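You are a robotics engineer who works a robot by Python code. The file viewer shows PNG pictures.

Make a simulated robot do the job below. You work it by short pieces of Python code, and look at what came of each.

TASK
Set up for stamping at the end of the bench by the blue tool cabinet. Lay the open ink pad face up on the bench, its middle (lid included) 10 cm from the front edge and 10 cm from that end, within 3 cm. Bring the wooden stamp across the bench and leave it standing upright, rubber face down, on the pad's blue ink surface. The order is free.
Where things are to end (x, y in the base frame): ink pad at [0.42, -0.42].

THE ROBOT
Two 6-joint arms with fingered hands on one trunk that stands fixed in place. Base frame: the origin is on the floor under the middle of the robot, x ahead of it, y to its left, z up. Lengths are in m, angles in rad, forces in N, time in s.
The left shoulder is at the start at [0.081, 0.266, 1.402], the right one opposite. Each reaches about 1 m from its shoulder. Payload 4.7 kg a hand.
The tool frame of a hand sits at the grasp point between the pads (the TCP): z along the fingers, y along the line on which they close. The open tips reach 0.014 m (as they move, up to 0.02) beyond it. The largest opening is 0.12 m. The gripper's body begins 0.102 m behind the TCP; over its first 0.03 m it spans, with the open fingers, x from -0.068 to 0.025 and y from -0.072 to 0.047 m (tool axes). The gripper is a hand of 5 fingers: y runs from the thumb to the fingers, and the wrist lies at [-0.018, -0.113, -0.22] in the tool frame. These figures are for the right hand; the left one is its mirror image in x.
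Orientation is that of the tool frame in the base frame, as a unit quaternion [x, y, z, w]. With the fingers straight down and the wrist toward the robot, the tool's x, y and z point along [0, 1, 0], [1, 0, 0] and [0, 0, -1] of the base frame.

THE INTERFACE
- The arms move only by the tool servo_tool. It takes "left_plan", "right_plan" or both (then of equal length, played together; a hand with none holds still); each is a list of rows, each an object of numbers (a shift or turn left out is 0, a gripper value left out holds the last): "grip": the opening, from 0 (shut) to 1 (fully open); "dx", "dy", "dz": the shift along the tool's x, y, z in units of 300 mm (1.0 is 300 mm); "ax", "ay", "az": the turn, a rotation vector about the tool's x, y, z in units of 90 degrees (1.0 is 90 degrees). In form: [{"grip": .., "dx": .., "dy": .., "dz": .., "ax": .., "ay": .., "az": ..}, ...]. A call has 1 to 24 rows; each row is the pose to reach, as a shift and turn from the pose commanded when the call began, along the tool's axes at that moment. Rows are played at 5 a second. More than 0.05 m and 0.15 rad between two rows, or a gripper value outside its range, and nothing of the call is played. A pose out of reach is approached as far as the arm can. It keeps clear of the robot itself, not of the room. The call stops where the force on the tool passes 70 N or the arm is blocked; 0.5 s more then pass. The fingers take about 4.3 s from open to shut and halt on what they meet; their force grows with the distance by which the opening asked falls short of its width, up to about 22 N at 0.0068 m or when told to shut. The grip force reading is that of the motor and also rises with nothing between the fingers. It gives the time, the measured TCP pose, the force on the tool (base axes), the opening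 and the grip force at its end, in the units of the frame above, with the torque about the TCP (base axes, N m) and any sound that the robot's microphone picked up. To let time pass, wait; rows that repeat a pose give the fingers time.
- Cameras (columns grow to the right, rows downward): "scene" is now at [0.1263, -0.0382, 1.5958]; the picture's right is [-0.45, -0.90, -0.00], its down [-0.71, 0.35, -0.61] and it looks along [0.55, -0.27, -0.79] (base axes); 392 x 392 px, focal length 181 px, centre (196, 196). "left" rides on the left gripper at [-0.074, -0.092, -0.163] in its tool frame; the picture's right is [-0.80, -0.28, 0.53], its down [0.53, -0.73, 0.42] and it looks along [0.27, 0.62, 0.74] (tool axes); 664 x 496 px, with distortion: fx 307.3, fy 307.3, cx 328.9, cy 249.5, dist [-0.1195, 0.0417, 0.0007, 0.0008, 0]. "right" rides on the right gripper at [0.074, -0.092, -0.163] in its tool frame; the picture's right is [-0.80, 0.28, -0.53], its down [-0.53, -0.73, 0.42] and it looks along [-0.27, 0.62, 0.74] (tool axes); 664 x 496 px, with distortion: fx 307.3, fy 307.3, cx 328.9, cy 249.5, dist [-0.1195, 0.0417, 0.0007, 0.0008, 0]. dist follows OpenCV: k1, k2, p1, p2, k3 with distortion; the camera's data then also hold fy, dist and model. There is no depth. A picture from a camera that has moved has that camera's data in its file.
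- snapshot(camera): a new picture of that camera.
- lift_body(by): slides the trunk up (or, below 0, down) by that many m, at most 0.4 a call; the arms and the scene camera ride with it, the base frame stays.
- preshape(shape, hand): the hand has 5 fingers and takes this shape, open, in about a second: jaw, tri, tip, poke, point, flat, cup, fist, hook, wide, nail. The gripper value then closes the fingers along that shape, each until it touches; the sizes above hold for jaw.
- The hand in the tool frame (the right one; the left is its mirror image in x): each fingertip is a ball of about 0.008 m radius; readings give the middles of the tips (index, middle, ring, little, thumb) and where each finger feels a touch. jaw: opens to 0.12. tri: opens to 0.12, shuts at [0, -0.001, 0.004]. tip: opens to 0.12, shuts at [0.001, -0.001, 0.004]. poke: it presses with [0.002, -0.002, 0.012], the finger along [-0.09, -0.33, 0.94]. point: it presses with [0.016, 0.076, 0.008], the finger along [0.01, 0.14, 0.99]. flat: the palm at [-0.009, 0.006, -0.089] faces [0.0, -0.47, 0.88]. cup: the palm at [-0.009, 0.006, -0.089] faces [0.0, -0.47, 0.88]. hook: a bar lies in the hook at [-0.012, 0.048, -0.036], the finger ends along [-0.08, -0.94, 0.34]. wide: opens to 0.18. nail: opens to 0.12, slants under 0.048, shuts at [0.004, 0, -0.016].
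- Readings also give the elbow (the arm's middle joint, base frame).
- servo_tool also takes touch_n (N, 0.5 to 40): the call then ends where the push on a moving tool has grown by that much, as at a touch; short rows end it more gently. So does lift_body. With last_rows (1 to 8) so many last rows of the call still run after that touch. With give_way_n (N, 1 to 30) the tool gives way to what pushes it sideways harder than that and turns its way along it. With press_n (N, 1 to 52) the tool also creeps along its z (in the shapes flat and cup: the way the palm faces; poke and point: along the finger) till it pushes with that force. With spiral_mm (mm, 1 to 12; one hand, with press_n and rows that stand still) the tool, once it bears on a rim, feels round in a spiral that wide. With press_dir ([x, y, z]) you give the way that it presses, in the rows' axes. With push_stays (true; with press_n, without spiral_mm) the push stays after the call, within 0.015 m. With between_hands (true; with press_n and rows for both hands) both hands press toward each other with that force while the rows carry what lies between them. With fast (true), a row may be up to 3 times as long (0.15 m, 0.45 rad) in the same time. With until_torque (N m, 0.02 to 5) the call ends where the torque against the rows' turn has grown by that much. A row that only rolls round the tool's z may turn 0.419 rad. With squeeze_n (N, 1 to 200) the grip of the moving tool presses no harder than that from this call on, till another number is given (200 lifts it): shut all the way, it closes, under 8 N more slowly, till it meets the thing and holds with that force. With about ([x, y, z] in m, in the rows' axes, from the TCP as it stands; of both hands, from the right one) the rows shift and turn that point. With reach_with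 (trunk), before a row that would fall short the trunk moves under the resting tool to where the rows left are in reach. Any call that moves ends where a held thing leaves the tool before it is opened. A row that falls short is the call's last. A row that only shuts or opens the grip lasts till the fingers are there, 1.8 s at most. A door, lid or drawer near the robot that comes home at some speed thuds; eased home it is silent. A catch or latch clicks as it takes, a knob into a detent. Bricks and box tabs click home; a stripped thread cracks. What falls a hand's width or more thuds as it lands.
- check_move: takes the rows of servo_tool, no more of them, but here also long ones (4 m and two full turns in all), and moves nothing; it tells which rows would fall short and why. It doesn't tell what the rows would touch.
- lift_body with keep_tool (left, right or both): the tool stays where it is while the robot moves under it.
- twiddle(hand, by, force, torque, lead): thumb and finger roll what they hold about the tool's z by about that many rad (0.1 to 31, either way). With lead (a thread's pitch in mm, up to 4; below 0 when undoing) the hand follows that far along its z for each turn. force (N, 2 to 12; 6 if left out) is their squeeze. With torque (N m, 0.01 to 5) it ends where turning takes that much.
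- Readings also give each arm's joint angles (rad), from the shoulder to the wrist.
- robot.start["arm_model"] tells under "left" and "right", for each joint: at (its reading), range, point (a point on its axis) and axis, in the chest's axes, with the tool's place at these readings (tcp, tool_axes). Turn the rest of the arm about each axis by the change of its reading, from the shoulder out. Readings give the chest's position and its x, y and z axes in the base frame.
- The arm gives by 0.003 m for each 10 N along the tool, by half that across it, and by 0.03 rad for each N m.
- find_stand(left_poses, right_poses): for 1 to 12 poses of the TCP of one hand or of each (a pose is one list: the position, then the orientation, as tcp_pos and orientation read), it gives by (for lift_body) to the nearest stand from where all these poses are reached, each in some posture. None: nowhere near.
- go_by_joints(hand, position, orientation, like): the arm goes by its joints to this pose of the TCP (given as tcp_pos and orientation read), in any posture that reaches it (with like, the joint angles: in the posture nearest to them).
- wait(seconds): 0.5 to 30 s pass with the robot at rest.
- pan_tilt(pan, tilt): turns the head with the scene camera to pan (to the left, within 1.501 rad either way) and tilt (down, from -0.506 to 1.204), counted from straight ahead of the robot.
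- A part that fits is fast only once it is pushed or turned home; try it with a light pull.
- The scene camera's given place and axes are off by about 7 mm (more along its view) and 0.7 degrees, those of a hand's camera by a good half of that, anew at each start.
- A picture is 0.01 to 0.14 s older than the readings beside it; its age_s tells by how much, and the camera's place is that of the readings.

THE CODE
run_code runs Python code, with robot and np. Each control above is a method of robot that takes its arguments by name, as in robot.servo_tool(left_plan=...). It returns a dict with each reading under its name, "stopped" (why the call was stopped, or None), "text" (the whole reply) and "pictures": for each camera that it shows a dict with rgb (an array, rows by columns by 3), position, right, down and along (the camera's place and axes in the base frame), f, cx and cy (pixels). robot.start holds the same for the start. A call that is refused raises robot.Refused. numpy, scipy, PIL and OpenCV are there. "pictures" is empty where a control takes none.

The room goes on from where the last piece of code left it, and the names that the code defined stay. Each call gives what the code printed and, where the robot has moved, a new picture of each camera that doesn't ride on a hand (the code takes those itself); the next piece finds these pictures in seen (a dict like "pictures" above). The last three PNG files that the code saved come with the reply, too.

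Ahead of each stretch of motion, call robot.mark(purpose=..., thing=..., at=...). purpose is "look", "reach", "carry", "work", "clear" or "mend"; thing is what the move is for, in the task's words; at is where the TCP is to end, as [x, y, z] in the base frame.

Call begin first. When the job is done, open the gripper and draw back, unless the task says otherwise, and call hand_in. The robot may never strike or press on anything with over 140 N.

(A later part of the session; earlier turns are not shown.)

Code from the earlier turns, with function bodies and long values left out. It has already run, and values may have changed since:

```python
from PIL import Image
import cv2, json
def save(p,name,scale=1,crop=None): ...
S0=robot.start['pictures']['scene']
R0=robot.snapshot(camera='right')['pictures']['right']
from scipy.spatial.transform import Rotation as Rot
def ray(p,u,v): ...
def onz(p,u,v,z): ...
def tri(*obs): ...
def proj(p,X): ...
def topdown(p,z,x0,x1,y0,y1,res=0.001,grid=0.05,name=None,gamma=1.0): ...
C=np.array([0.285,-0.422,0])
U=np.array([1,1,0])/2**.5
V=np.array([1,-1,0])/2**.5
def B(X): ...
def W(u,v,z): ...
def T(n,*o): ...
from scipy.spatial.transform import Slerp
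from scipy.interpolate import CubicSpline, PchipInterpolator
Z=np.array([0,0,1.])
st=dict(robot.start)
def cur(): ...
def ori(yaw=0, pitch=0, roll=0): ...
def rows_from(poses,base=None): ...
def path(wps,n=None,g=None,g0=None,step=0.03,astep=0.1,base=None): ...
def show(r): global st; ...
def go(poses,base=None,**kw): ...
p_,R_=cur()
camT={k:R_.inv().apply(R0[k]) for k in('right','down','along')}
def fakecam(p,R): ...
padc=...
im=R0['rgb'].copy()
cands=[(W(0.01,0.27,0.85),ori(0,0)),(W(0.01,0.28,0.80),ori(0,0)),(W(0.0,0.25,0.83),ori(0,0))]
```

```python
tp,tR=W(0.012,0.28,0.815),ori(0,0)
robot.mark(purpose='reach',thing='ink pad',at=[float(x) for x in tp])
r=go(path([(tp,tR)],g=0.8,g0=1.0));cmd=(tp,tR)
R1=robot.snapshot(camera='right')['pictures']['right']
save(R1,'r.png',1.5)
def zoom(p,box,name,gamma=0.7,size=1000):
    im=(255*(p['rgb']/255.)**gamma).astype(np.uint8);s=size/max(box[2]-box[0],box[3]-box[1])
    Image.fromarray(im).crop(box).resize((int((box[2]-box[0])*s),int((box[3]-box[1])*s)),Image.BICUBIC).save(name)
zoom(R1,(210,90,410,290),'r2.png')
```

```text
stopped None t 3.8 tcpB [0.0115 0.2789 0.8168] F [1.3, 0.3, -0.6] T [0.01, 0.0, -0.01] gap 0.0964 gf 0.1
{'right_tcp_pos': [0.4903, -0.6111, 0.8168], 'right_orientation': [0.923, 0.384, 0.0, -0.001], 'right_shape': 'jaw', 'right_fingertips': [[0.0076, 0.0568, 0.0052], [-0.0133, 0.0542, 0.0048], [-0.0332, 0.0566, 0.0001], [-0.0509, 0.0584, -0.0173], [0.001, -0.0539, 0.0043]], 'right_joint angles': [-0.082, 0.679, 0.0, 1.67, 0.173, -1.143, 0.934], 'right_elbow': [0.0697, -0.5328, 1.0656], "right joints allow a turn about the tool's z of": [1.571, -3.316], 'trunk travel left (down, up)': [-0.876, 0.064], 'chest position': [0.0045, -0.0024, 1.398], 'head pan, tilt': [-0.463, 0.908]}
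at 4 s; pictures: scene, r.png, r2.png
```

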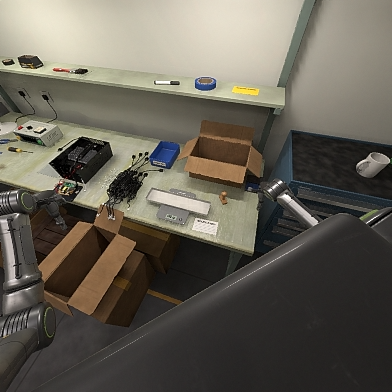

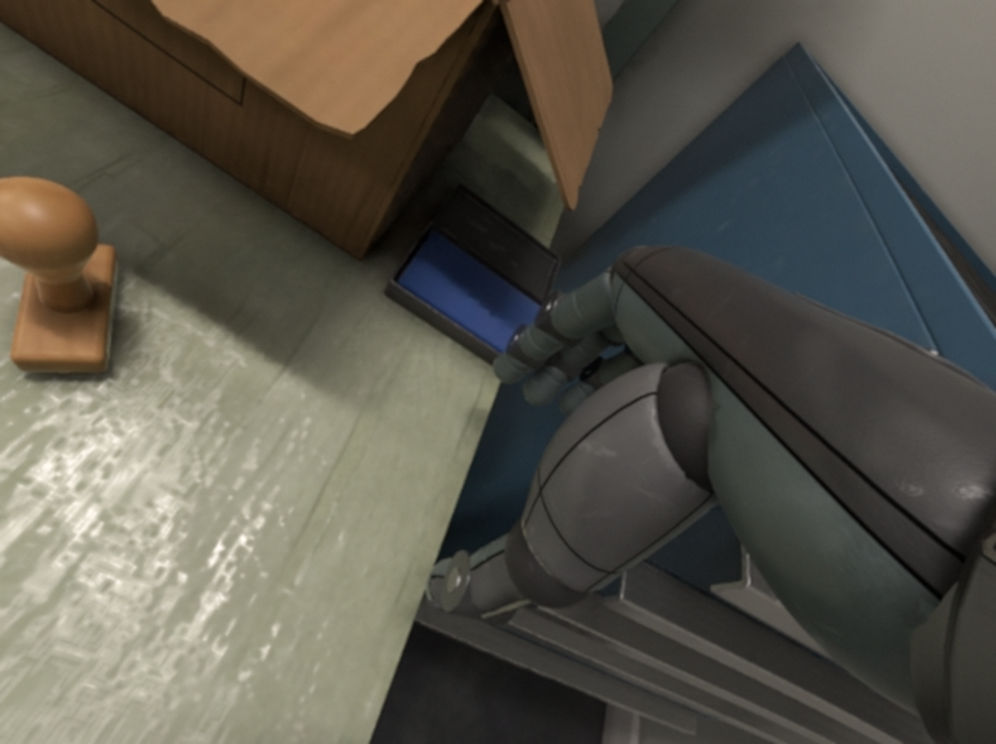

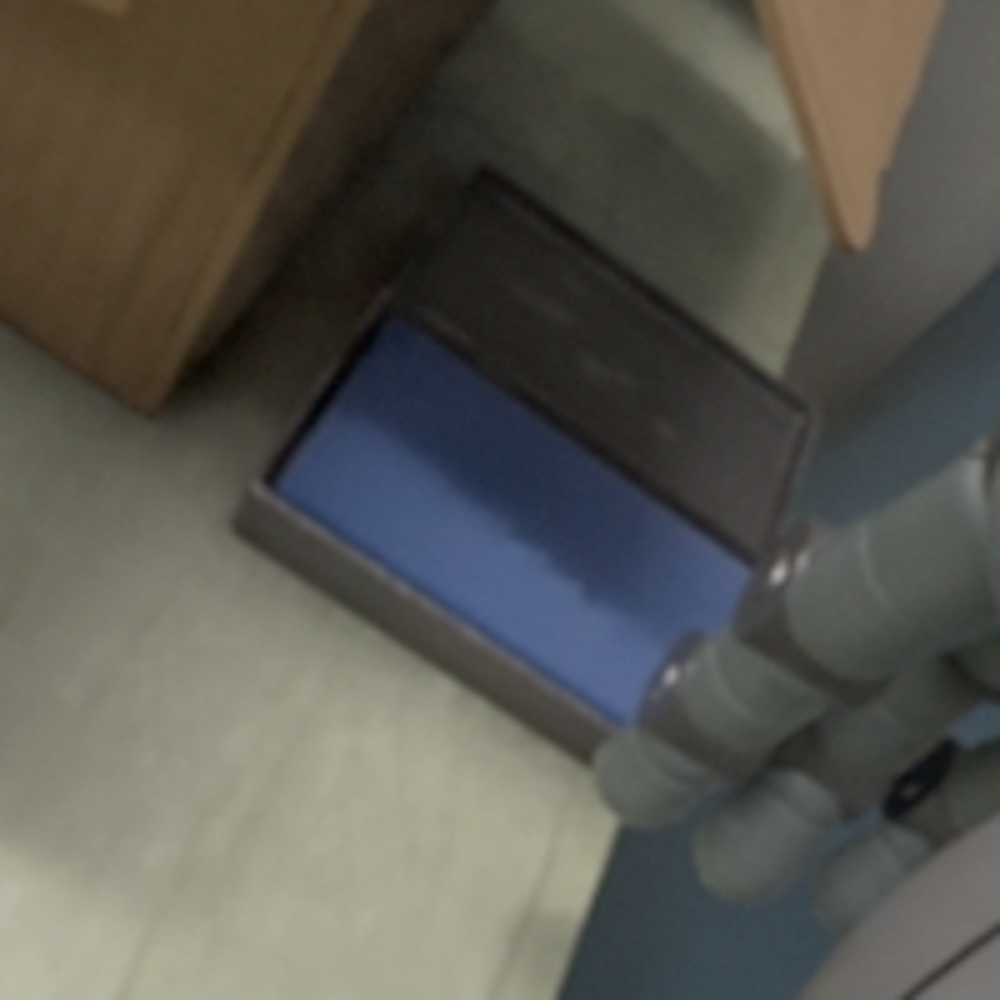

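```python
ims=[robot.snapshot(camera='right')['pictures']['right'] for _ in range(6)]
R1a=dict(ims[-1]);R1a['rgb']=np.mean([i['rgb'].astype(float) for i in ims],0)
print([i['position'] for i in ims[-2:]],R1['position'])
a=np.clip(R1a['rgb']/90.,0,1)**0.8*255
Image.fromarray(a.astype(np.uint8)).crop((245,110,390,255)).resize((1160,1160),Image.BICUBIC).save('r.png')
z5=lambda a,b:(210+a/5,90+b/5)
T('pad FL top',(R1,*z5(255,482)),(R0,310+212/7,170+560/7))
T('blue FL',(R1,*z5(272,485)),(R0,310+232/7,170+555/7))
T('front flap R',(R1,352/1.5,135/1.5),(R0,344.2,200))
T('knob',(R1,40/1.5,223/1.5),(R0,422/1.5,279/1.5))
T('stamp base corner',(R1,108/1.5,372/1.5),(R0,220+182/4,140+316/4))
T('side flap F',(R1,*z5(858,252)),(S0,259.5,177.8))
T('side flap B',(R1,612/1.5,90/1.5),(S0,262.2,155.5))
T('cab BL',(R1,800/1.5,44/1.5),(S0,874/3,392/3))
for z in (0.735,0.74,0.745,0.75,0.755):
    print(z,*[B(onz(R1,*z5(*q),z))[:2] for q in [(233,528),(255,482),(388,288),(483,168),(818,412),(765,560),(590,765),(150,415),(620,828),(790,355)]])
S1=seen['scene'];zoom(S1,(225,120,345,240),'s.png',0.6)
```

```text
[array([ 0.4789, -0.4945,  0.9797]), array([ 0.4789, -0.4945,  0.9797])] [ 0.4789 -0.4945  0.9797]
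pad FL top [ 0.6174 -0.6233  0.7734] [0.0927 0.3774 0.7734] [0.0016, 0.0016]
blue FL [ 0.6135 -0.6233  0.7811] [0.09   0.3747 0.7811] [0.0005, 0.0005]
front flap R [ 0.5873 -0.551   0.8972] [0.1226 0.305  0.8972] [0.0025, 0.0025]
knob [ 0.6272 -0.4703  0.808 ] [0.2078 0.2761 0.808 ] [0.0029, 0.0029]
stamp base corner [ 0.5845 -0.4803  0.7663] [0.1705 0.253  0.7663] [0.0032, 0.0032]
side flap F [ 0.5755 -0.6447  0.8884] [0.0479 0.3628 0.8884] [0.0016, 0.0016]
side flap B [ 0.7233 -0.7936  0.875 ] [0.0472 0.5727 0.875 ] [0.0057, 0.0057]
cab BL [ 0.7506 -1.0008  0.97  ] [-0.08    0.7385  0.97  ] [0.0031, 0.0031]
0.735 [0.0924 0.401 ] [0.0941 0.415 ] [0.095  0.4929] [0.0934 0.5588] [-0.0236  0.5637] [-0.0224  0.4941] [0.0018 0.4015] [0.1194 0.4141] [-0.0099  0.3913] [-0.0093  0.5784]
0.74 [0.0923 0.3967] [0.094  0.4104] [0.0949 0.4867] [0.0932 0.5512] [-0.0214  0.556 ] [-0.0202  0.4879] [0.0035 0.3971] [0.1187 0.4095] [-0.0079  0.3871] [-0.0073  0.5704]
0.745 [0.0922 0.3923] [0.0938 0.4058] [0.0947 0.4805] [0.0931 0.5436] [-0.0191  0.5483] [-0.018   0.4816] [0.0052 0.3928] [0.118  0.4049] [-0.006  0.383] [-0.0054  0.5624]
0.75 [0.092 0.388] [0.0936 0.4012] [0.0945 0.4743] [0.0929 0.5361] [-0.0169  0.5407] [-0.0157  0.4754] [0.0069 0.3884] [0.1173 0.4003] [-0.004   0.3788] [-0.0034  0.5545]
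0.755 [0.0919 0.3836] [0.0934 0.3965] [0.0943 0.468 ] [0.0928 0.5285] [-0.0146  0.533 ] [-0.0135  0.4691] [0.0086 0.384 ] [0.1166 0.3956] [-0.0021  0.3747] [-0.0015  0.5465]
at 4 s; pictures: r.png, s.png
```

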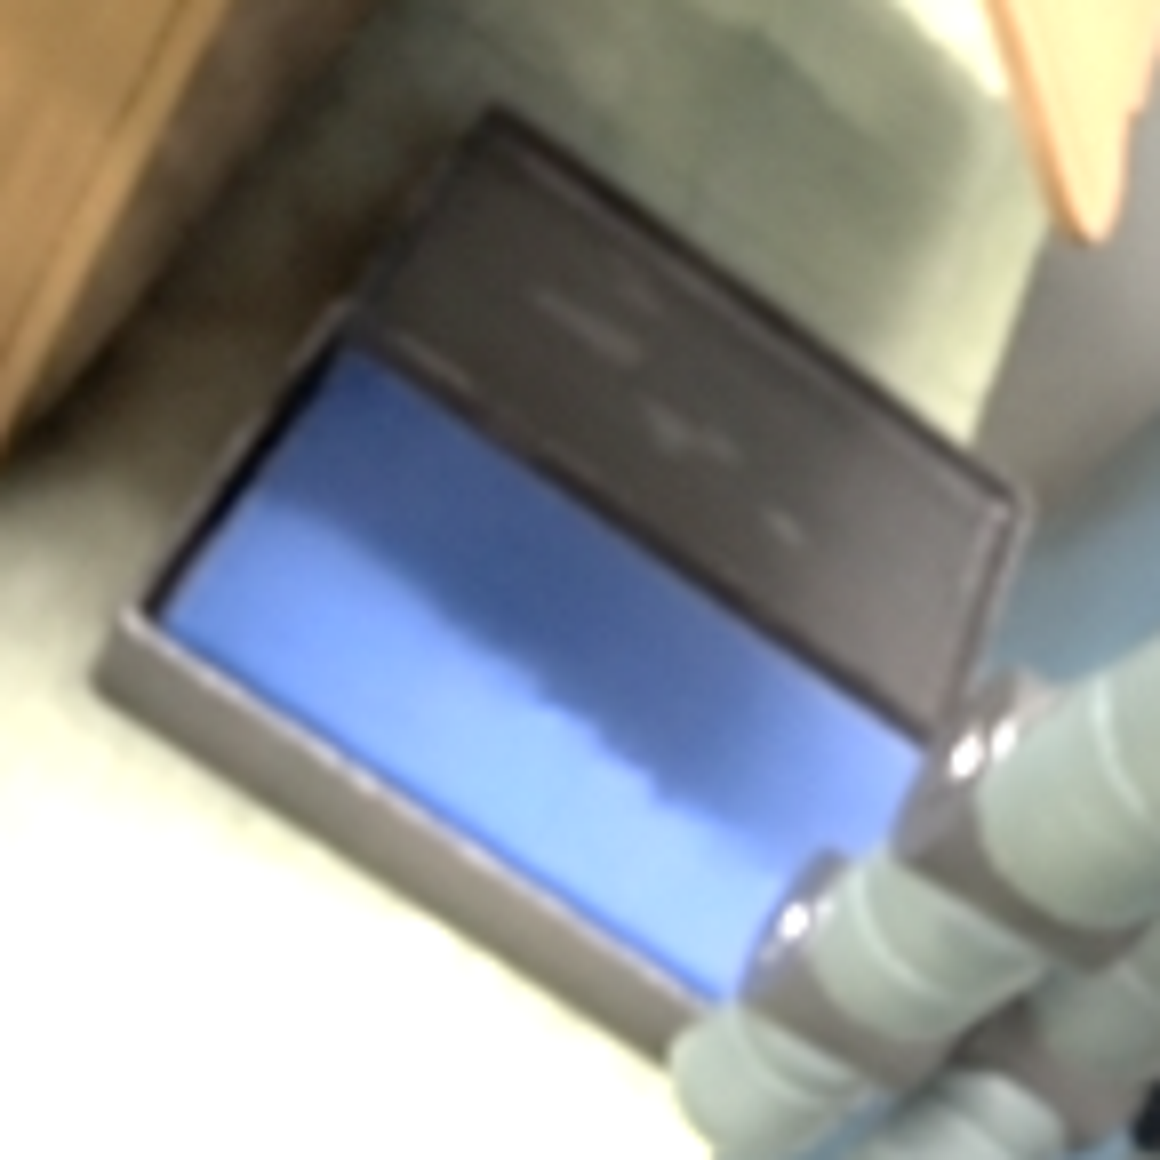

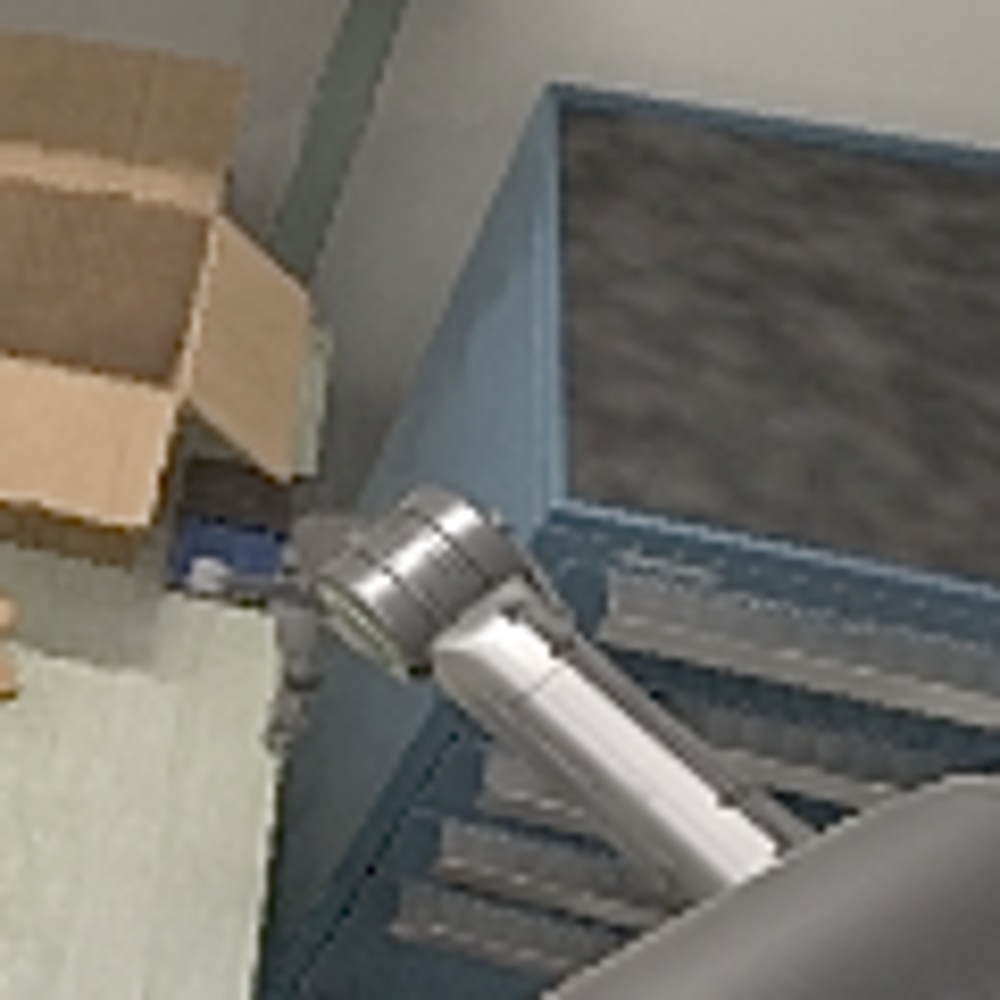

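```python
def tiles(items,name,half=14,sc=10,cols=4,gamma=0.7):
    ts=[]
    for p,u,v,lab in items:
        src=(255*(np.asarray(p['rgb'],float)/255.)**gamma).astype(np.uint8)
        M=np.array([[1/sc,0,u-0.5-half+0.5/sc],[0,1/sc,v-0.5-half+0.5/sc]])
        t=cv2.warpAffine(src,M,(2*half*sc,2*half*sc),flags=cv2.INTER_CUBIC|cv2.WARP_INVERSE_MAP)
        cv2.drawMarker(t,(half*sc,half*sc),(255,0,0),cv2.MARKER_CROSS,10,1);cv2.putText(t,lab,(3,14),0,0.5,(255,255,0),1);ts.append(t)
    while len(ts)%cols: ts.append(np.zeros_like(ts[0]))
    Image.fromarray(np.vstack([np.hstack(ts[i:i+cols]) for i in range(0,len(ts),cols)])).save(name)
cams=dict(S=S0,R0=R0,R1=R1a)
F={'corner':dict(S=(760/3,757/3),R0=(122,374.7)),
'card1':dict(S=(216,235.3),R0=(126,224)),
'card2':dict(S=(218.3,222.3),R0=(180,216.7)),
'card3':dict(S=(192,229.7),R0=(108.7,152)),
'card4':dict(S=(195.7,217.7),R0=(160.5,151.3)),
'knob':dict(S=(224,193.6),R0=(281.5,186),R1=(28,150)),
'fflap':dict(S=(242.8,183),R0=(344.2,200),R1=(234.7,90)),
'topFR':dict(S=(246.5,167.2),R1=(331.3,2)),
'sflapF':dict(S=(259.5,177.8),R1=z5(858,252)),
'sflapB':dict(S=(262.2,155.5),R1=(408,60)),
'botFR':dict(S=(241.2,188.2),R1=z5(150,415)),
'padFLb':dict(S=(244.3,190.5),R0=(339.2,251.8),R1=z5(233,528)),
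'cabBL':dict(S=(291.3,130.3),R1=(533.3,29.3)),
'stb':dict(R0=(265.5,219),R1=(72,249)),
}
tiles([(cams[c],*uv,n+' '+c) for n,o in F.items() for c,uv in o.items()],'t.png',half=10,sc=10,cols=6)
im=(255*(R1a['rgb']/255.)**0.7).astype(np.uint8);im=cv2.resize(im,None,fx=2,fy=2,interpolation=cv2.INTER_CUBIC)
p_,R_=cur()
for f in st['right_fingertips']:
    X=p_+R_.apply(f);uv=proj(R1,X)[0];d=(X-R1['position'])@R1['along']
    cv2.circle(im,(int(uv[0]*2),int(uv[1]*2)),int(2*307*0.008/d),(255,0,0),1)
Image.fromarray(im).save('r.png')
zoom(R1a,(0,105,160,265),'r2.png')
```

```text
at 4 s; pictures: t.png, r.png, r2.png
```

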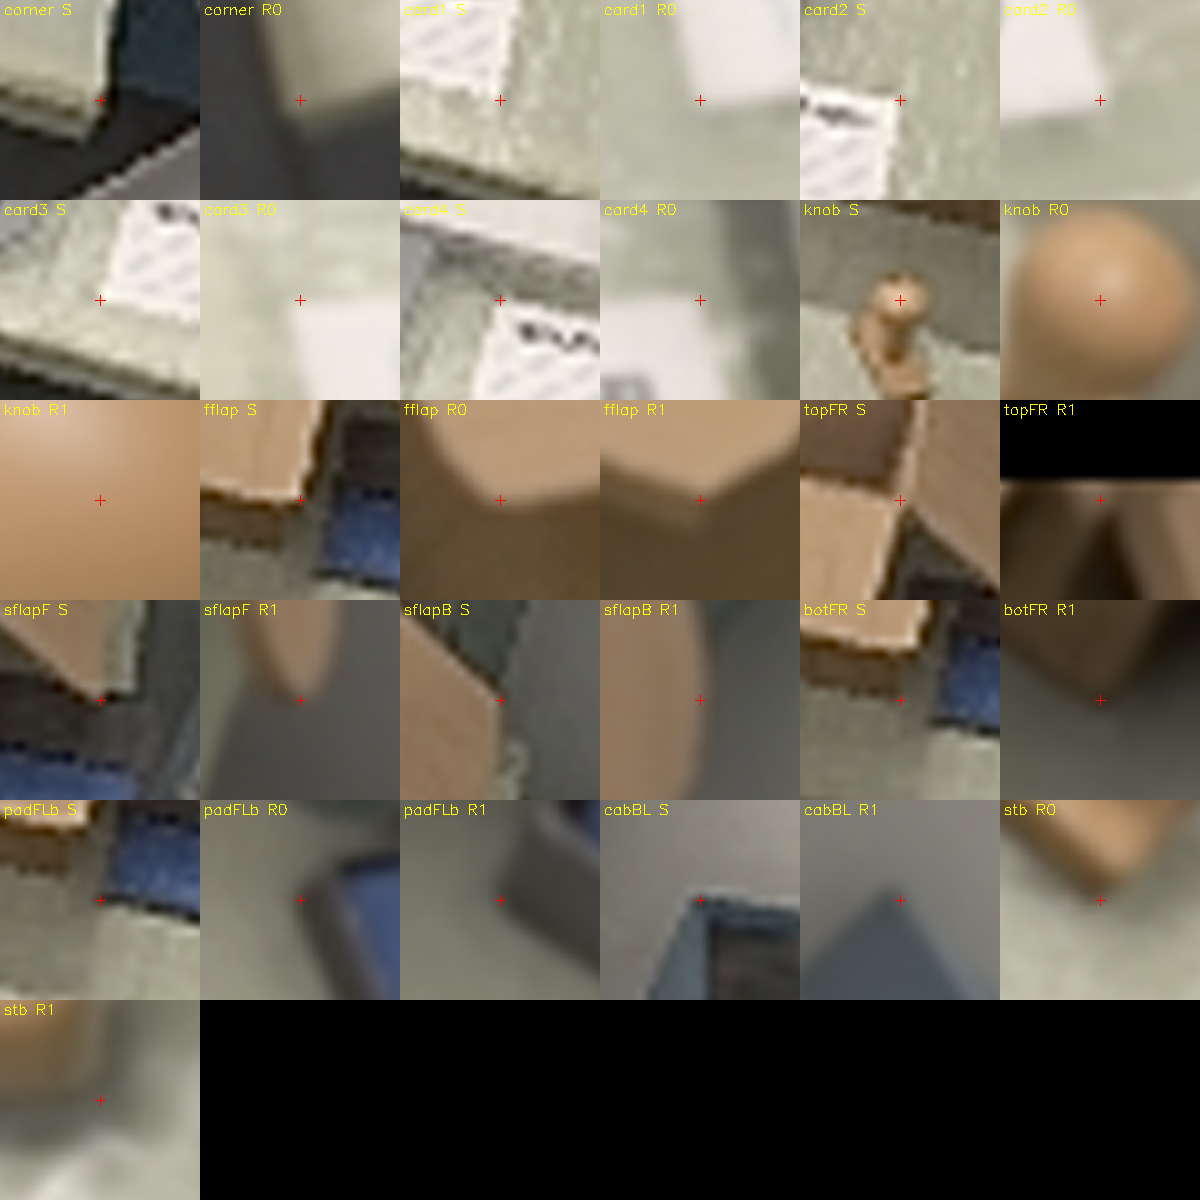

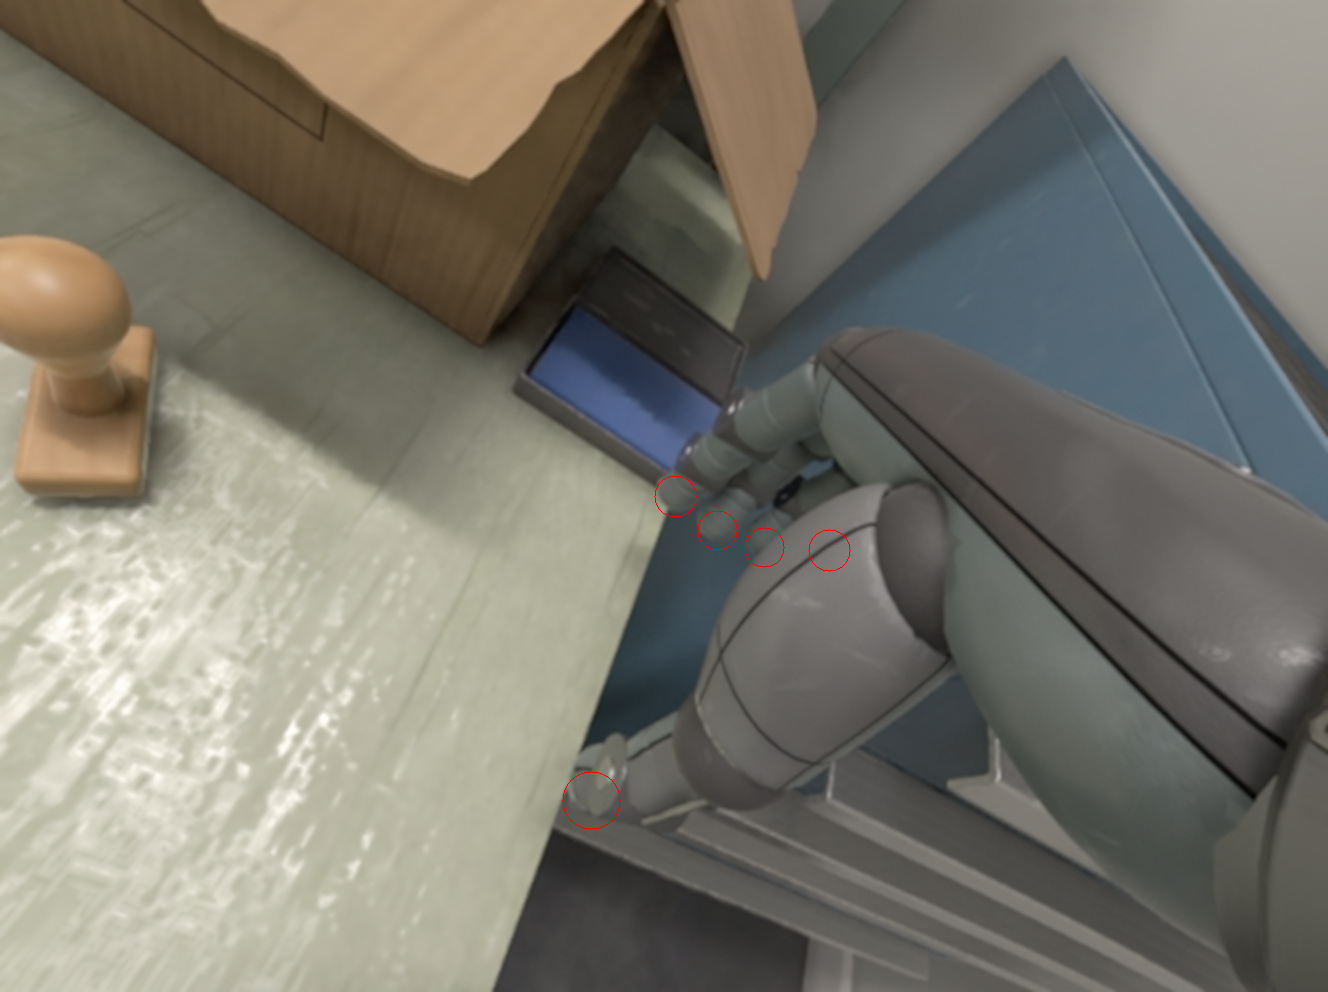

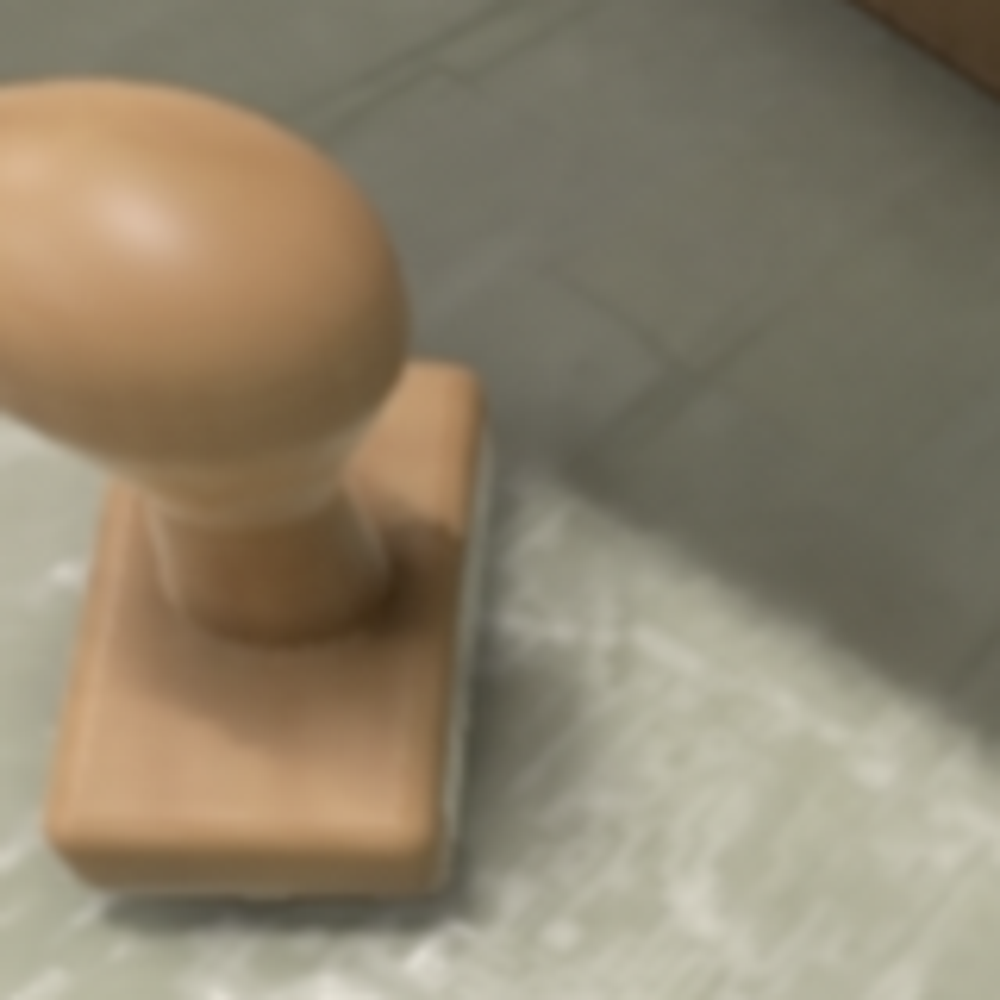

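```python
from scipy.optimize import least_squares
def sphere_dir(p,pts):
    D=np.array([ray(p,*q)[1] for q in pts]);a=np.linalg.lstsq(D,np.ones(len(D)),rcond=None)[0]
    n=np.linalg.norm(a);return proj(p,p['position']+a/n)[0],np.arccos(1/n)
z6=lambda a,b:(a/6.25,105+b/6.25)
kc,ka=sphere_dir(R1,[z6(*q) for q in [(0,90),(100,77),(200,92),(300,140),(370,210),(408,300),(408,350),(0,412),(50,440)]]);print(kc,ka)
F={'corner':dict(S=(253.3,252.8),R0=(122.3,377.3)),
'card1':dict(S=(216,235.2),R0=(125.5,225)),
'card2':dict(S=(218.3,222.1),R0=(181,217.3)),
'card3':dict(S=(192,229.7),R0=(107.5,152.3)),
'card4':dict(S=(195.2,217.9),R0=(160.3,150.8)),
'knob':dict(S=(224,193.6),R0=(281.7,186.2),R1=tuple(kc)),
'fflap':dict(S=(242.8,183.2),R0=(343.8,200.8),R1=(234.7,89.7)),
'topFR':dict(S=(246.9,167.8),R1=(332,2.5)),
'sflapF':dict(S=(259.4,177.8),R1=z5(858,252)),
'botFR':dict(S=(241.2,187.8),R1=z5(150,415)),
'padFLb':dict(S=(244.2,190.8),R0=(339.2,251.0),R1=z5(231,523)),
'cabBL':dict(S=(291.0,130.0),R1=(532.3,27.7)),
}
onb=['corner','card1','card2','card3','card4','botFR','padFLb']
poses=dict(R0=(np.array(robot.start['right_tcp_pos']),Rot.from_quat(robot.start['right_orientation'])),R1=cur())
tipobs=[(st['right_fingertips'][0],(339,245.5)),(st['right_fingertips'][1],(359,261))]
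def corr(p,dp,dr,R=None):
    c=dict(p)
    if R is not None: dp=R.apply(dp);dr=R.apply(dr)
    Q=Rot.from_rotvec(dr);c['position']=p['position']+dp
    for k in('right','down','along'):c[k]=Q.apply(p[k])
    return c
def solve(zprior=None):
    names=list(F)
    x0=np.r_[np.zeros(12),0.742,np.concatenate([tri(*[(cams[c],*uv) for c,uv in F[n].items()])[0] for n in names])]
    def getc(x): return {k:(corr(v,x[:3],x[3:6]) if k[0]=='S' else corr(v,x[6:9],x[9:12],poses[k][1])) for k,v in cams.items()}
    def res(x):
        cc=getc(x);r=[x[:3]/0.005,x[3:6]/0.008,x[6:9]/0.003,x[9:12]/0.005]
        for i,n in enumerate(names):
            X=x[13+3*i:16+3*i]
            for c,uv in F[n].items(): r.append((proj(cc[c],X)[0]-uv)/(0.4 if c[0]=='S' else 0.8))
            if n in onb:r.append([(X[2]-x[12])/0.001])
        for f,uv in tipobs: r.append((proj(cc['R1'],poses['R1'][0]+poses['R1'][1].apply(f))[0]-uv)/2)
        if zprior: r.append([(x[12]-zprior)/0.001])
        return np.concatenate(r)
    s=least_squares(res,x0);cov=np.linalg.inv(s.jac.T@s.jac);sd=np.sqrt(np.diag(cov))
    print('cost',2*s.cost,len(s.fun)-len(x0),s.x[:13],sd[:13])
    for i,n in enumerate(names):print(n,B(s.x[13+3*i:16+3*i]),sd[13+3*i:16+3*i])
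    return s.x,getc(s.x)
xs,cc=solve()
zb=xs[12]
for dz in (0,0.006,0.014):
    print(dz,*[B(onz(cc['R1'],*z5(*q),zb+dz))[:2] for q in [(231,523),(255,482),(388,288),(483,168),(818,412),(765,560),(590,765),(620,828),(790,355)]])
print('cab FL',B(onz(cc['S'],225+552/8.333,120+505/8.333,0.965)))
```

```text
[ 27.1445 150.2605] 0.07063912916141277
cost 21.430487204334245 28 [-0.0001 -0.0013  0.0036 -0.0031 -0.004  -0.0099 -0.0003 -0.0019 -0.0011
  0.0091  0.0031 -0.0009  0.753 ] [0.0041 0.0042 0.0043 0.0043 0.0046 0.0042 0.0013 0.0017 0.0017 0.0032
 0.0035 0.0039 0.0044]
corner [-0.0054  0.0034  0.7532] [0.0015 0.0017 0.0045]
card1 [0.1886 0.0403 0.7531] [0.0024 0.0019 0.0044]
card2 [0.1937 0.1165 0.753 ] [0.0027 0.0018 0.0044]
card3 [0.3141 0.0336 0.753 ] [0.0031 0.0023 0.0044]
card4 [0.3197 0.1085 0.7527] [0.0034 0.0022 0.0044]
knob [0.2041 0.2711 0.8085] [0.0032 0.0016 0.004 ]
fflap [0.1211 0.3013 0.8958] [0.0039 0.0023 0.0035]
topFR [0.118  0.4009 0.9161] [0.0044 0.0037 0.0026]
sflapF [0.0379 0.398  0.8668] [0.0046 0.0073 0.005 ]
botFR [0.1173 0.3932 0.753 ] [0.0029 0.0028 0.0045]
padFLb [0.0934 0.3816 0.753 ] [0.0026 0.0028 0.0044]
cabBL [-0.0925  0.7769  0.9641] [0.0044 0.0074 0.0028]
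0 [0.0933 0.3815] [0.094  0.3937] [0.0949 0.4648] [0.0934 0.5245] [-0.0138  0.5286] [-0.013   0.4655] [0.0088 0.3811] [-0.002   0.3717] [-0.0006  0.5419]
0.006 [0.0931 0.3764] [0.0938 0.3882] [0.0947 0.4574] [0.0932 0.5156] [-0.0112  0.5196] [-0.0104  0.4582] [0.0108 0.3759] [0.0003 0.3668] [0.0016 0.5326]
0.014 [0.0928 0.3696] [0.0935 0.3809] [0.0944 0.4477] [0.093  0.5038] [-0.0077  0.5076] [-0.007   0.4484] [0.0135 0.3691] [0.0034 0.3603] [0.0046 0.5201]
cab FL [-0.0935  0.3211  0.965 ]
at 4 s; pictures: none, as the robot has not moved
```

```python
tp,tR=W(0.007,0.420,0.793),ori(0,2,5)
P=path([(W(0.007,0.33,0.805),ori(0,1,3)),(tp,tR)],step=0.015,base=cmd)
print(robot.check_move(right_plan=rows_from(P,cmd))['text'])
robot.mark(purpose='reach',thing='ink pad',at=[float(x) for x in tp])
r=go(P,base=cmd);cmd=(tp,tR)
def snap(n=3):
    ims=[robot.snapshot(camera='right')['pictures']['right'] for _ in range(n)]
    a=dict(ims[-1]);a['rgb']=np.mean([i['rgb'].astype(float) for i in ims],0).astype(np.uint8);return a
R2=snap();poses['R2']=cur();cams['R2']=R2
zoom(R2,(0,0,664,496),'r.png',size=1200)
zoom(R2,(170,170,430,430),'r2.png',gamma=0.55,size=1040)
```

```text
every row is in reach
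right fingertips at the last pose, as now bent (base frame): [[0.632, -0.748, 0.793], [0.616, -0.762, 0.791], [0.603, -0.777, 0.794], [0.59, -0.791, 0.811], [0.548, -0.675, 0.789]]
stopped None t 6.7 tcpB [0.0071 0.4195 0.7944] F [-0.2, 0.0, 0.1] T [0.0, 0.01, -0.03] gap 0.0955 gf 0.1
{'right_tcp_pos': [0.5867, -0.7136, 0.7944], 'right_orientation': [0.922, 0.383, 0.048, -0.002], 'right_shape': 'jaw', 'right_fingertips': [[0.0069, 0.0562, 0.0048], [-0.0133, 0.056, 0.0053], [-0.0332, 0.0566, 0.0001], [-0.0509, 0.0584, -0.0173], [0.0002, -0.0566, 0.0041]], 'right_joint angles': [0.169, 0.738, 0.0, 1.108, 0.379, -0.778, 0.737], 'right_elbow': [0.1731, -0.5502, 1.0952], "right joints allow a turn about the tool's z of": [1.396, -1.047], 'trunk travel left (down, up)': [-0.876, 0.064], 'chest position': [0.0056, -0.002, 1.3989], 'head pan, tilt': [-0.463, 0.908]}
at 7 s; pictures: scene, r.png, r2.png
```

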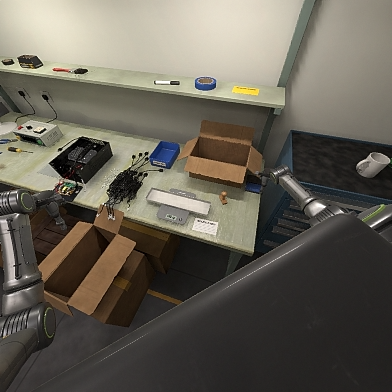

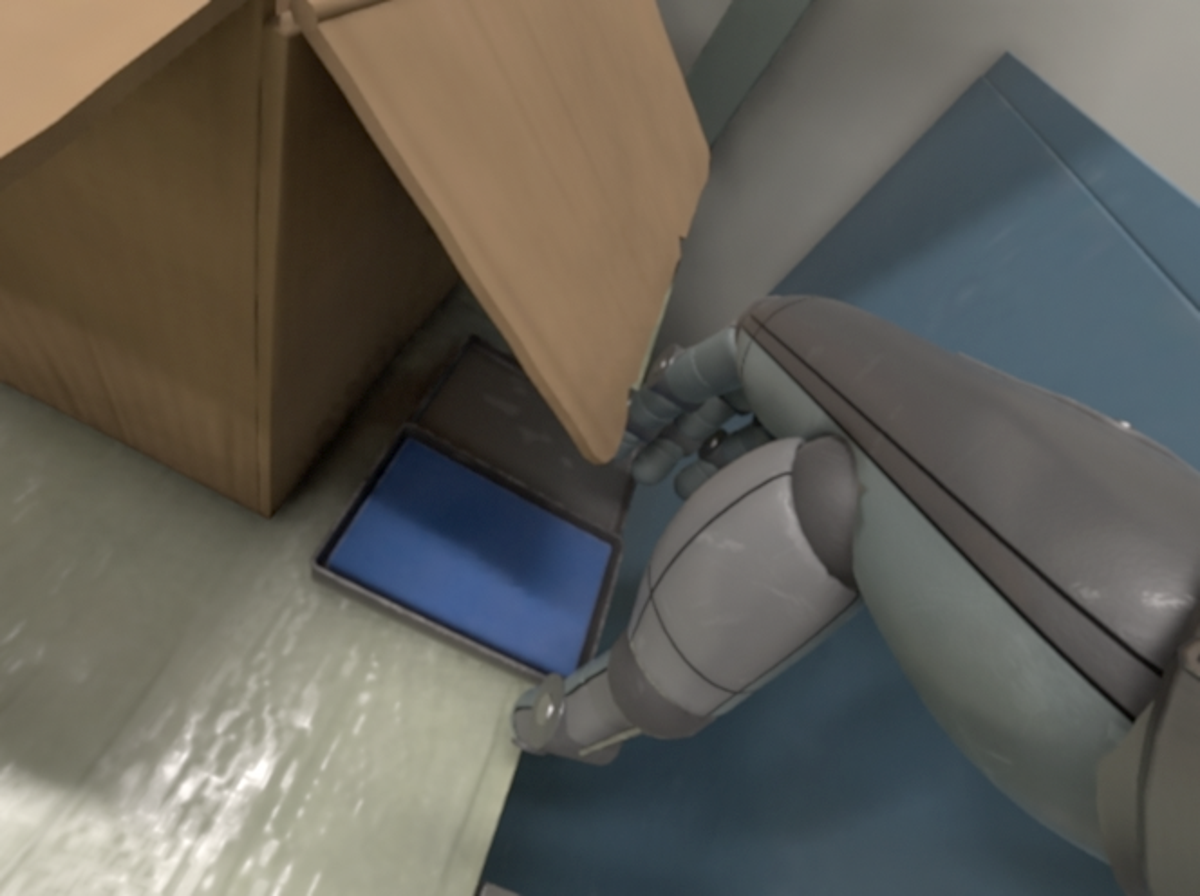

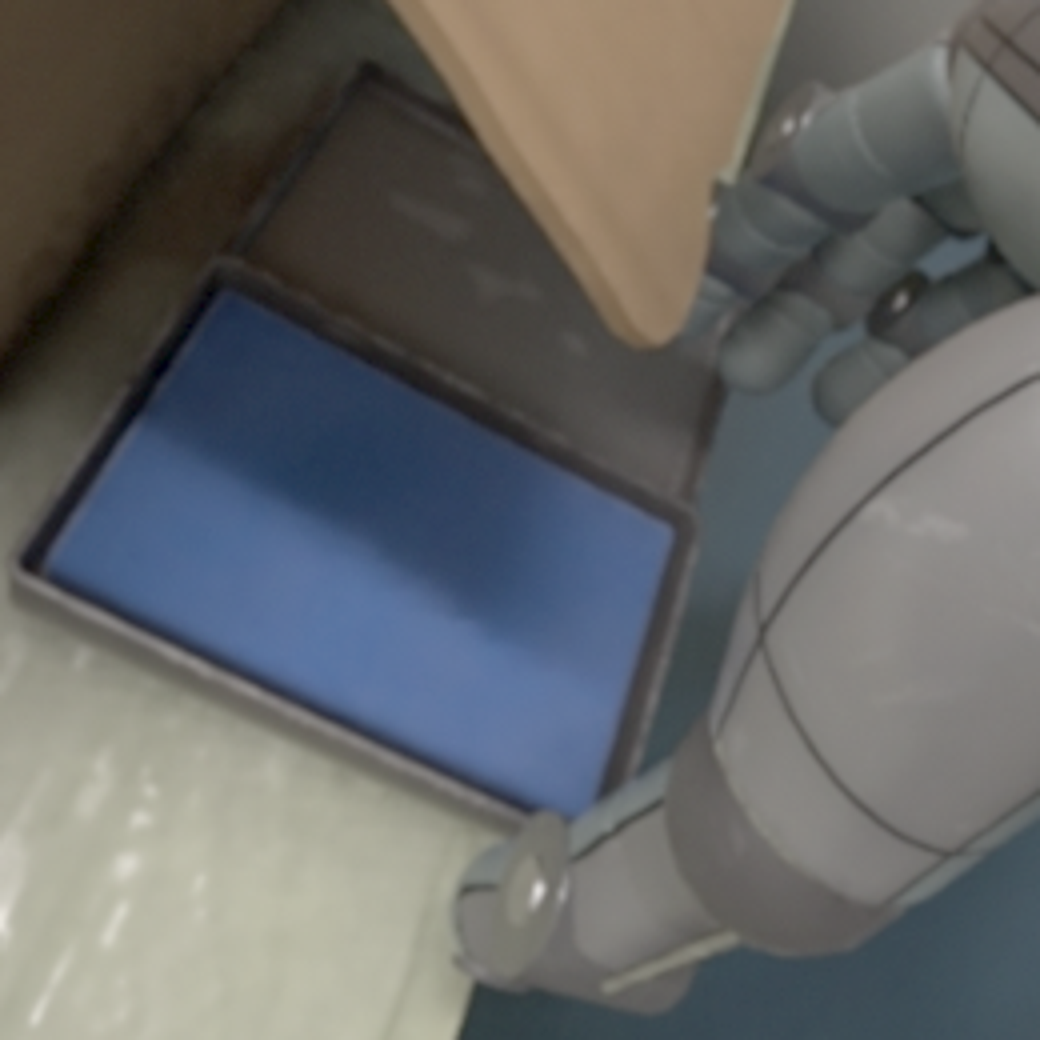

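```python
z4=lambda a,b:(170+a/4,170+b/4);zf=lambda a,b:(a*664/1200,b*664/1200);z8=lambda a,b:(245+a/8,110+b/8)
F['botFR']['R2']=zf(269,518);F['sflapF']['R2']=z4(645,348);F['padFLb']['R2']=z4(11,600);F['cabBL']['R2']=zf(1007,52)
F['padFLt']=dict(R1=z8(128,613),R2=z4(20,570))
F['padBLt']=dict(R1=z8(340,306),R2=z4(222,260))
F['blueBL']=dict(R1=z8(345,343),R2=z4(227,288))
F['blueFL']=dict(R1=z8(157,618),R2=z4(46,572))
F['lidBL']=dict(R1=z8(492,100),R2=z4(366,62))
F['mark1']=dict(R1=z8(688,436),R2=z4(503,286))
F['mark2']=dict(R1=z8(783,525),R2=z4(576,344))
F['notch']=dict(R1=z5(880,174),R2=zf(680,237))
F['sflapB']=dict(R1=(408.5,60),R2=zf(710,160))
xs,cc=solve()
for dz in (0.756,0.76,0.764):
    print(dz,*[B(onz(cc['R2'],*z4(*q),dz))[:2] for q in [(15,572),(220,257),(700,508),(635,775),(520,822)]])
```

```text
cost 254.47892346984696 45 [ 0.0007  0.0001  0.0046 -0.0009 -0.0064 -0.0149  0.0008 -0.0005  0.0004
  0.0088  0.001   0.0062  0.7478] [0.0039 0.0038 0.004  0.004  0.0044 0.0033 0.0012 0.0013 0.0015 0.0028
 0.0032 0.002  0.0024]
corner [-0.0039  0.0046  0.748 ] [0.0013 0.0017 0.0026]
card1 [0.1914 0.0431 0.748 ] [0.0016 0.0017 0.0025]
card2 [0.196  0.12   0.7478] [0.0018 0.0017 0.0025]
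card3 [0.3178 0.0373 0.7478] [0.002  0.0019 0.0026]
card4 [0.3229 0.1128 0.7475] [0.0022 0.0019 0.0026]
knob [0.2044 0.2735 0.8065] [0.0031 0.0013 0.0038]
fflap [0.1218 0.3049 0.8928] [0.0038 0.0022 0.0033]
topFR [0.1177 0.4036 0.9143] [0.0043 0.0035 0.0024]
sflapF [0.0375 0.4041 0.8625] [0.0013 0.002  0.0023]
botFR [0.117  0.3988 0.7476] [0.0013 0.0013 0.0024]
padFLb [0.0923 0.3864 0.7477] [0.0012 0.0013 0.0023]
cabBL [-0.0955  0.7756  0.9636] [0.0033 0.0061 0.0021]
padFLt [0.0922 0.3878 0.7591] [0.0012 0.0014 0.0026]
padBLt [0.0927 0.4586 0.7569] [0.0021 0.002  0.0034]
blueBL [0.0892 0.4545 0.7555] [0.002  0.0019 0.0034]
blueFL [0.0887 0.3893 0.7595] [0.0012 0.0014 0.0026]
lidBL [0.0923 0.5326 0.7483] [0.0036 0.0033 0.0046]
mark1 [0.0396 0.4962 0.7454] [0.0024 0.0033 0.0043]
mark2 [0.0196 0.4914 0.7462] [0.0021 0.0034 0.0042]
notch [-0.6259  4.1912 -0.9602] [0.7861 1.127  0.6642]
sflapB [0.0342 0.6143 0.859 ] [0.0118 0.0148 0.0066]
0.756 [0.0927 0.388 ] [0.0932 0.4594] [-0.0163  0.4617] [-0.0183  0.4032] [-0.0002  0.3868]
0.76 [0.0922 0.3868] [0.0927 0.4568] [-0.0146  0.459 ] [-0.0166  0.4016] [0.0012 0.3856]
0.764 [0.0917 0.3855] [0.0922 0.4541] [-0.013   0.4562] [-0.0149  0.4001] [0.0025 0.3843]
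at 7 s; pictures: none, as the robot has not moved
```

```python
del F['notch']
xs,cc=solve()
for dz in (0.756,0.76,0.764):
    print(dz,*[B(onz(cc['R2'],*z4(*q),dz))[:2] for q in [(15,572),(220,257),(700,508),(635,775),(520,822)]])
```

```text
cost 41.96876331986565 44 [ 0.0005 -0.      0.0047 -0.0008 -0.0064 -0.0154  0.0003  0.0001  0.0005
  0.0106  0.0017  0.0066  0.7472] [0.0039 0.0038 0.004  0.004  0.0044 0.0033 0.0012 0.0013 0.0015 0.0028
 0.0032 0.002  0.0024]
corner [-0.0041  0.0047  0.7474] [0.0013 0.0017 0.0026]
card1 [0.1911 0.0433 0.7474] [0.0016 0.0017 0.0025]
card2 [0.1957 0.1202 0.7473] [0.0018 0.0017 0.0025]
card3 [0.3176 0.0375 0.7472] [0.002  0.0019 0.0026]
card4 [0.3227 0.1131 0.747 ] [0.0022 0.0019 0.0026]
knob [0.2042 0.2741 0.8059] [0.0031 0.0013 0.0038]
fflap [0.121  0.3046 0.893 ] [0.0038 0.0022 0.0033]
topFR [0.1171 0.404  0.9139] [0.0043 0.0035 0.0025]
sflapF [0.0369 0.4049 0.8618] [0.0013 0.002  0.0023]
botFR [0.1166 0.3991 0.747 ] [0.0012 0.0013 0.0024]
padFLb [0.0919 0.3867 0.7471] [0.0012 0.0013 0.0023]
cabBL [-0.0965  0.7772  0.9625] [0.0033 0.0062 0.0021]
padFLt [0.0918 0.3881 0.7586] [0.0012 0.0014 0.0026]
padBLt [0.0923 0.4591 0.7561] [0.002  0.002  0.0034]
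blueBL [0.0888 0.455  0.7547] [0.002  0.0019 0.0034]
blueFL [0.0883 0.3896 0.7589] [0.0012 0.0014 0.0027]
lidBL [0.0918 0.5333 0.7472] [0.0036 0.0033 0.0046]
mark1 [0.0391 0.4969 0.7444] [0.0024 0.0033 0.0043]
mark2 [0.019  0.4921 0.7451] [0.0021 0.0034 0.0043]
sflapB [0.0333 0.6179 0.8572] [0.0118 0.0149 0.0067]
0.756 [0.0923 0.3882] [0.0928 0.4595] [-0.0165  0.4616] [-0.0186  0.4033] [-0.0005  0.3869]
0.76 [0.0917 0.3869] [0.0922 0.4568] [-0.0149  0.4589] [-0.0169  0.4017] [0.0008 0.3857]
0.764 [0.0912 0.3857] [0.0917 0.4541] [-0.0133  0.4562] [-0.0152  0.4002] [0.0021 0.3845]
at 7 s; pictures: none, as the robot has not moved
```

```python
tp,tR=W(0.011,0.4235,0.753),ori(0,1,4.5)
P=path([(W(0.011,0.4235,0.772),tR),(tp,tR)],n=12,base=cmd,g=0.74)
robot.mark(purpose='reach',thing='ink pad',at=[float(x) for x in W(0.011,0.4235,0.759)])
r=go(P,base=cmd,touch_n=2.5)
print(r['text'][:400])
R3=snap();poses['R3']=cur();cams['R3']=R3
zoom(R3,(0,0,664,496),'r.png',size=1200)
zoom(R3,(170,170,430,430),'r2.png',gamma=0.55,size=1040)
p_,R_=cur();print([B(p_+R_.apply(f)) for f in st['right_fingertips']])
```

```text
stopped stopped in row 10 (right hand): the force on the tool changed by as much as was asked; the commanded pose now lies on the row's line, as far along as the tool got t 9.1 tcpB [0.0115 0.424  0.7689] F [-0.3, 0.5, 1.4] T [-0.09, -0.01, 0.01] gap 0.0913 gf 0.0
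{'right_tcp_pos': [0.5929, -0.7137, 0.7689], 'right_orientation': [0.923, 0.382, 0.04, -0.005], 'right_shape': 'jaw', 'right_fingertips': [[0.0071, 0.0532, 0.0048], [-0.0125, 0.0528, 0.0041], [-0.0317, 0.0527, 0.0001], [-0.051, 0.0544, -0.0159], [0.0004, -0.0542, 0.0036]], 'right_touch': [None, [-0.0177, 0.0528, 0.014], None, None, None], 'right_joint angles': [0.22, 0.702, 0.0, 0.986, 0.363, -0.726, 0.691], 'right_elbow': [0.1921, -0.5355, 1.0865], "right joints allow a turn about the tool's z of": [1.222, -0.349], 'trunk travel left (down, up)': [-0.876, 0.064], 'chest position': [0.0054, -0.0019, 1.3988], 'head pan, tilt': [-0.463, 0.908], 'stopped in row 10 (right hand)': "the force on the tool changed by as much as was asked; the commanded pose now lies on the row's line, as far along as the tool got"}
time: 9.1
left_tcp_pos: [0.7292, 0.2645, 0.9852]
left_orientation: [0.707, 0.707, 0.0, -0.002]
left_contact_force: [-0.2, 0.3, -0.4]
left_torque: [-0.01, 0.01, 0.01]
left_finger_gap: 0.1194
left_grasp_force: 0.0
left_shape: jaw
left_fingertips: [[-0.0068, 0.0687, 0.0042], [0.0135, 0.0686, 0.0048], [0.0332, 0.0689, 0.0001], [0.0516, 0.0674, -0.0222], [-0.0001, -0.069, 0.003]]
left_joint angles: [0.
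[array([0.0188, 0.4773, 0.7658]), array([-0.0008,  0.4769,  0.765 ]), array([-0.0202,  0.4767,  0.7675]), array([-0.0407,  0.478 ,  0.7819]), array([0.0122, 0.3699, 0.7642])]
at 9 s; pictures: scene, r.png, r2.png
```

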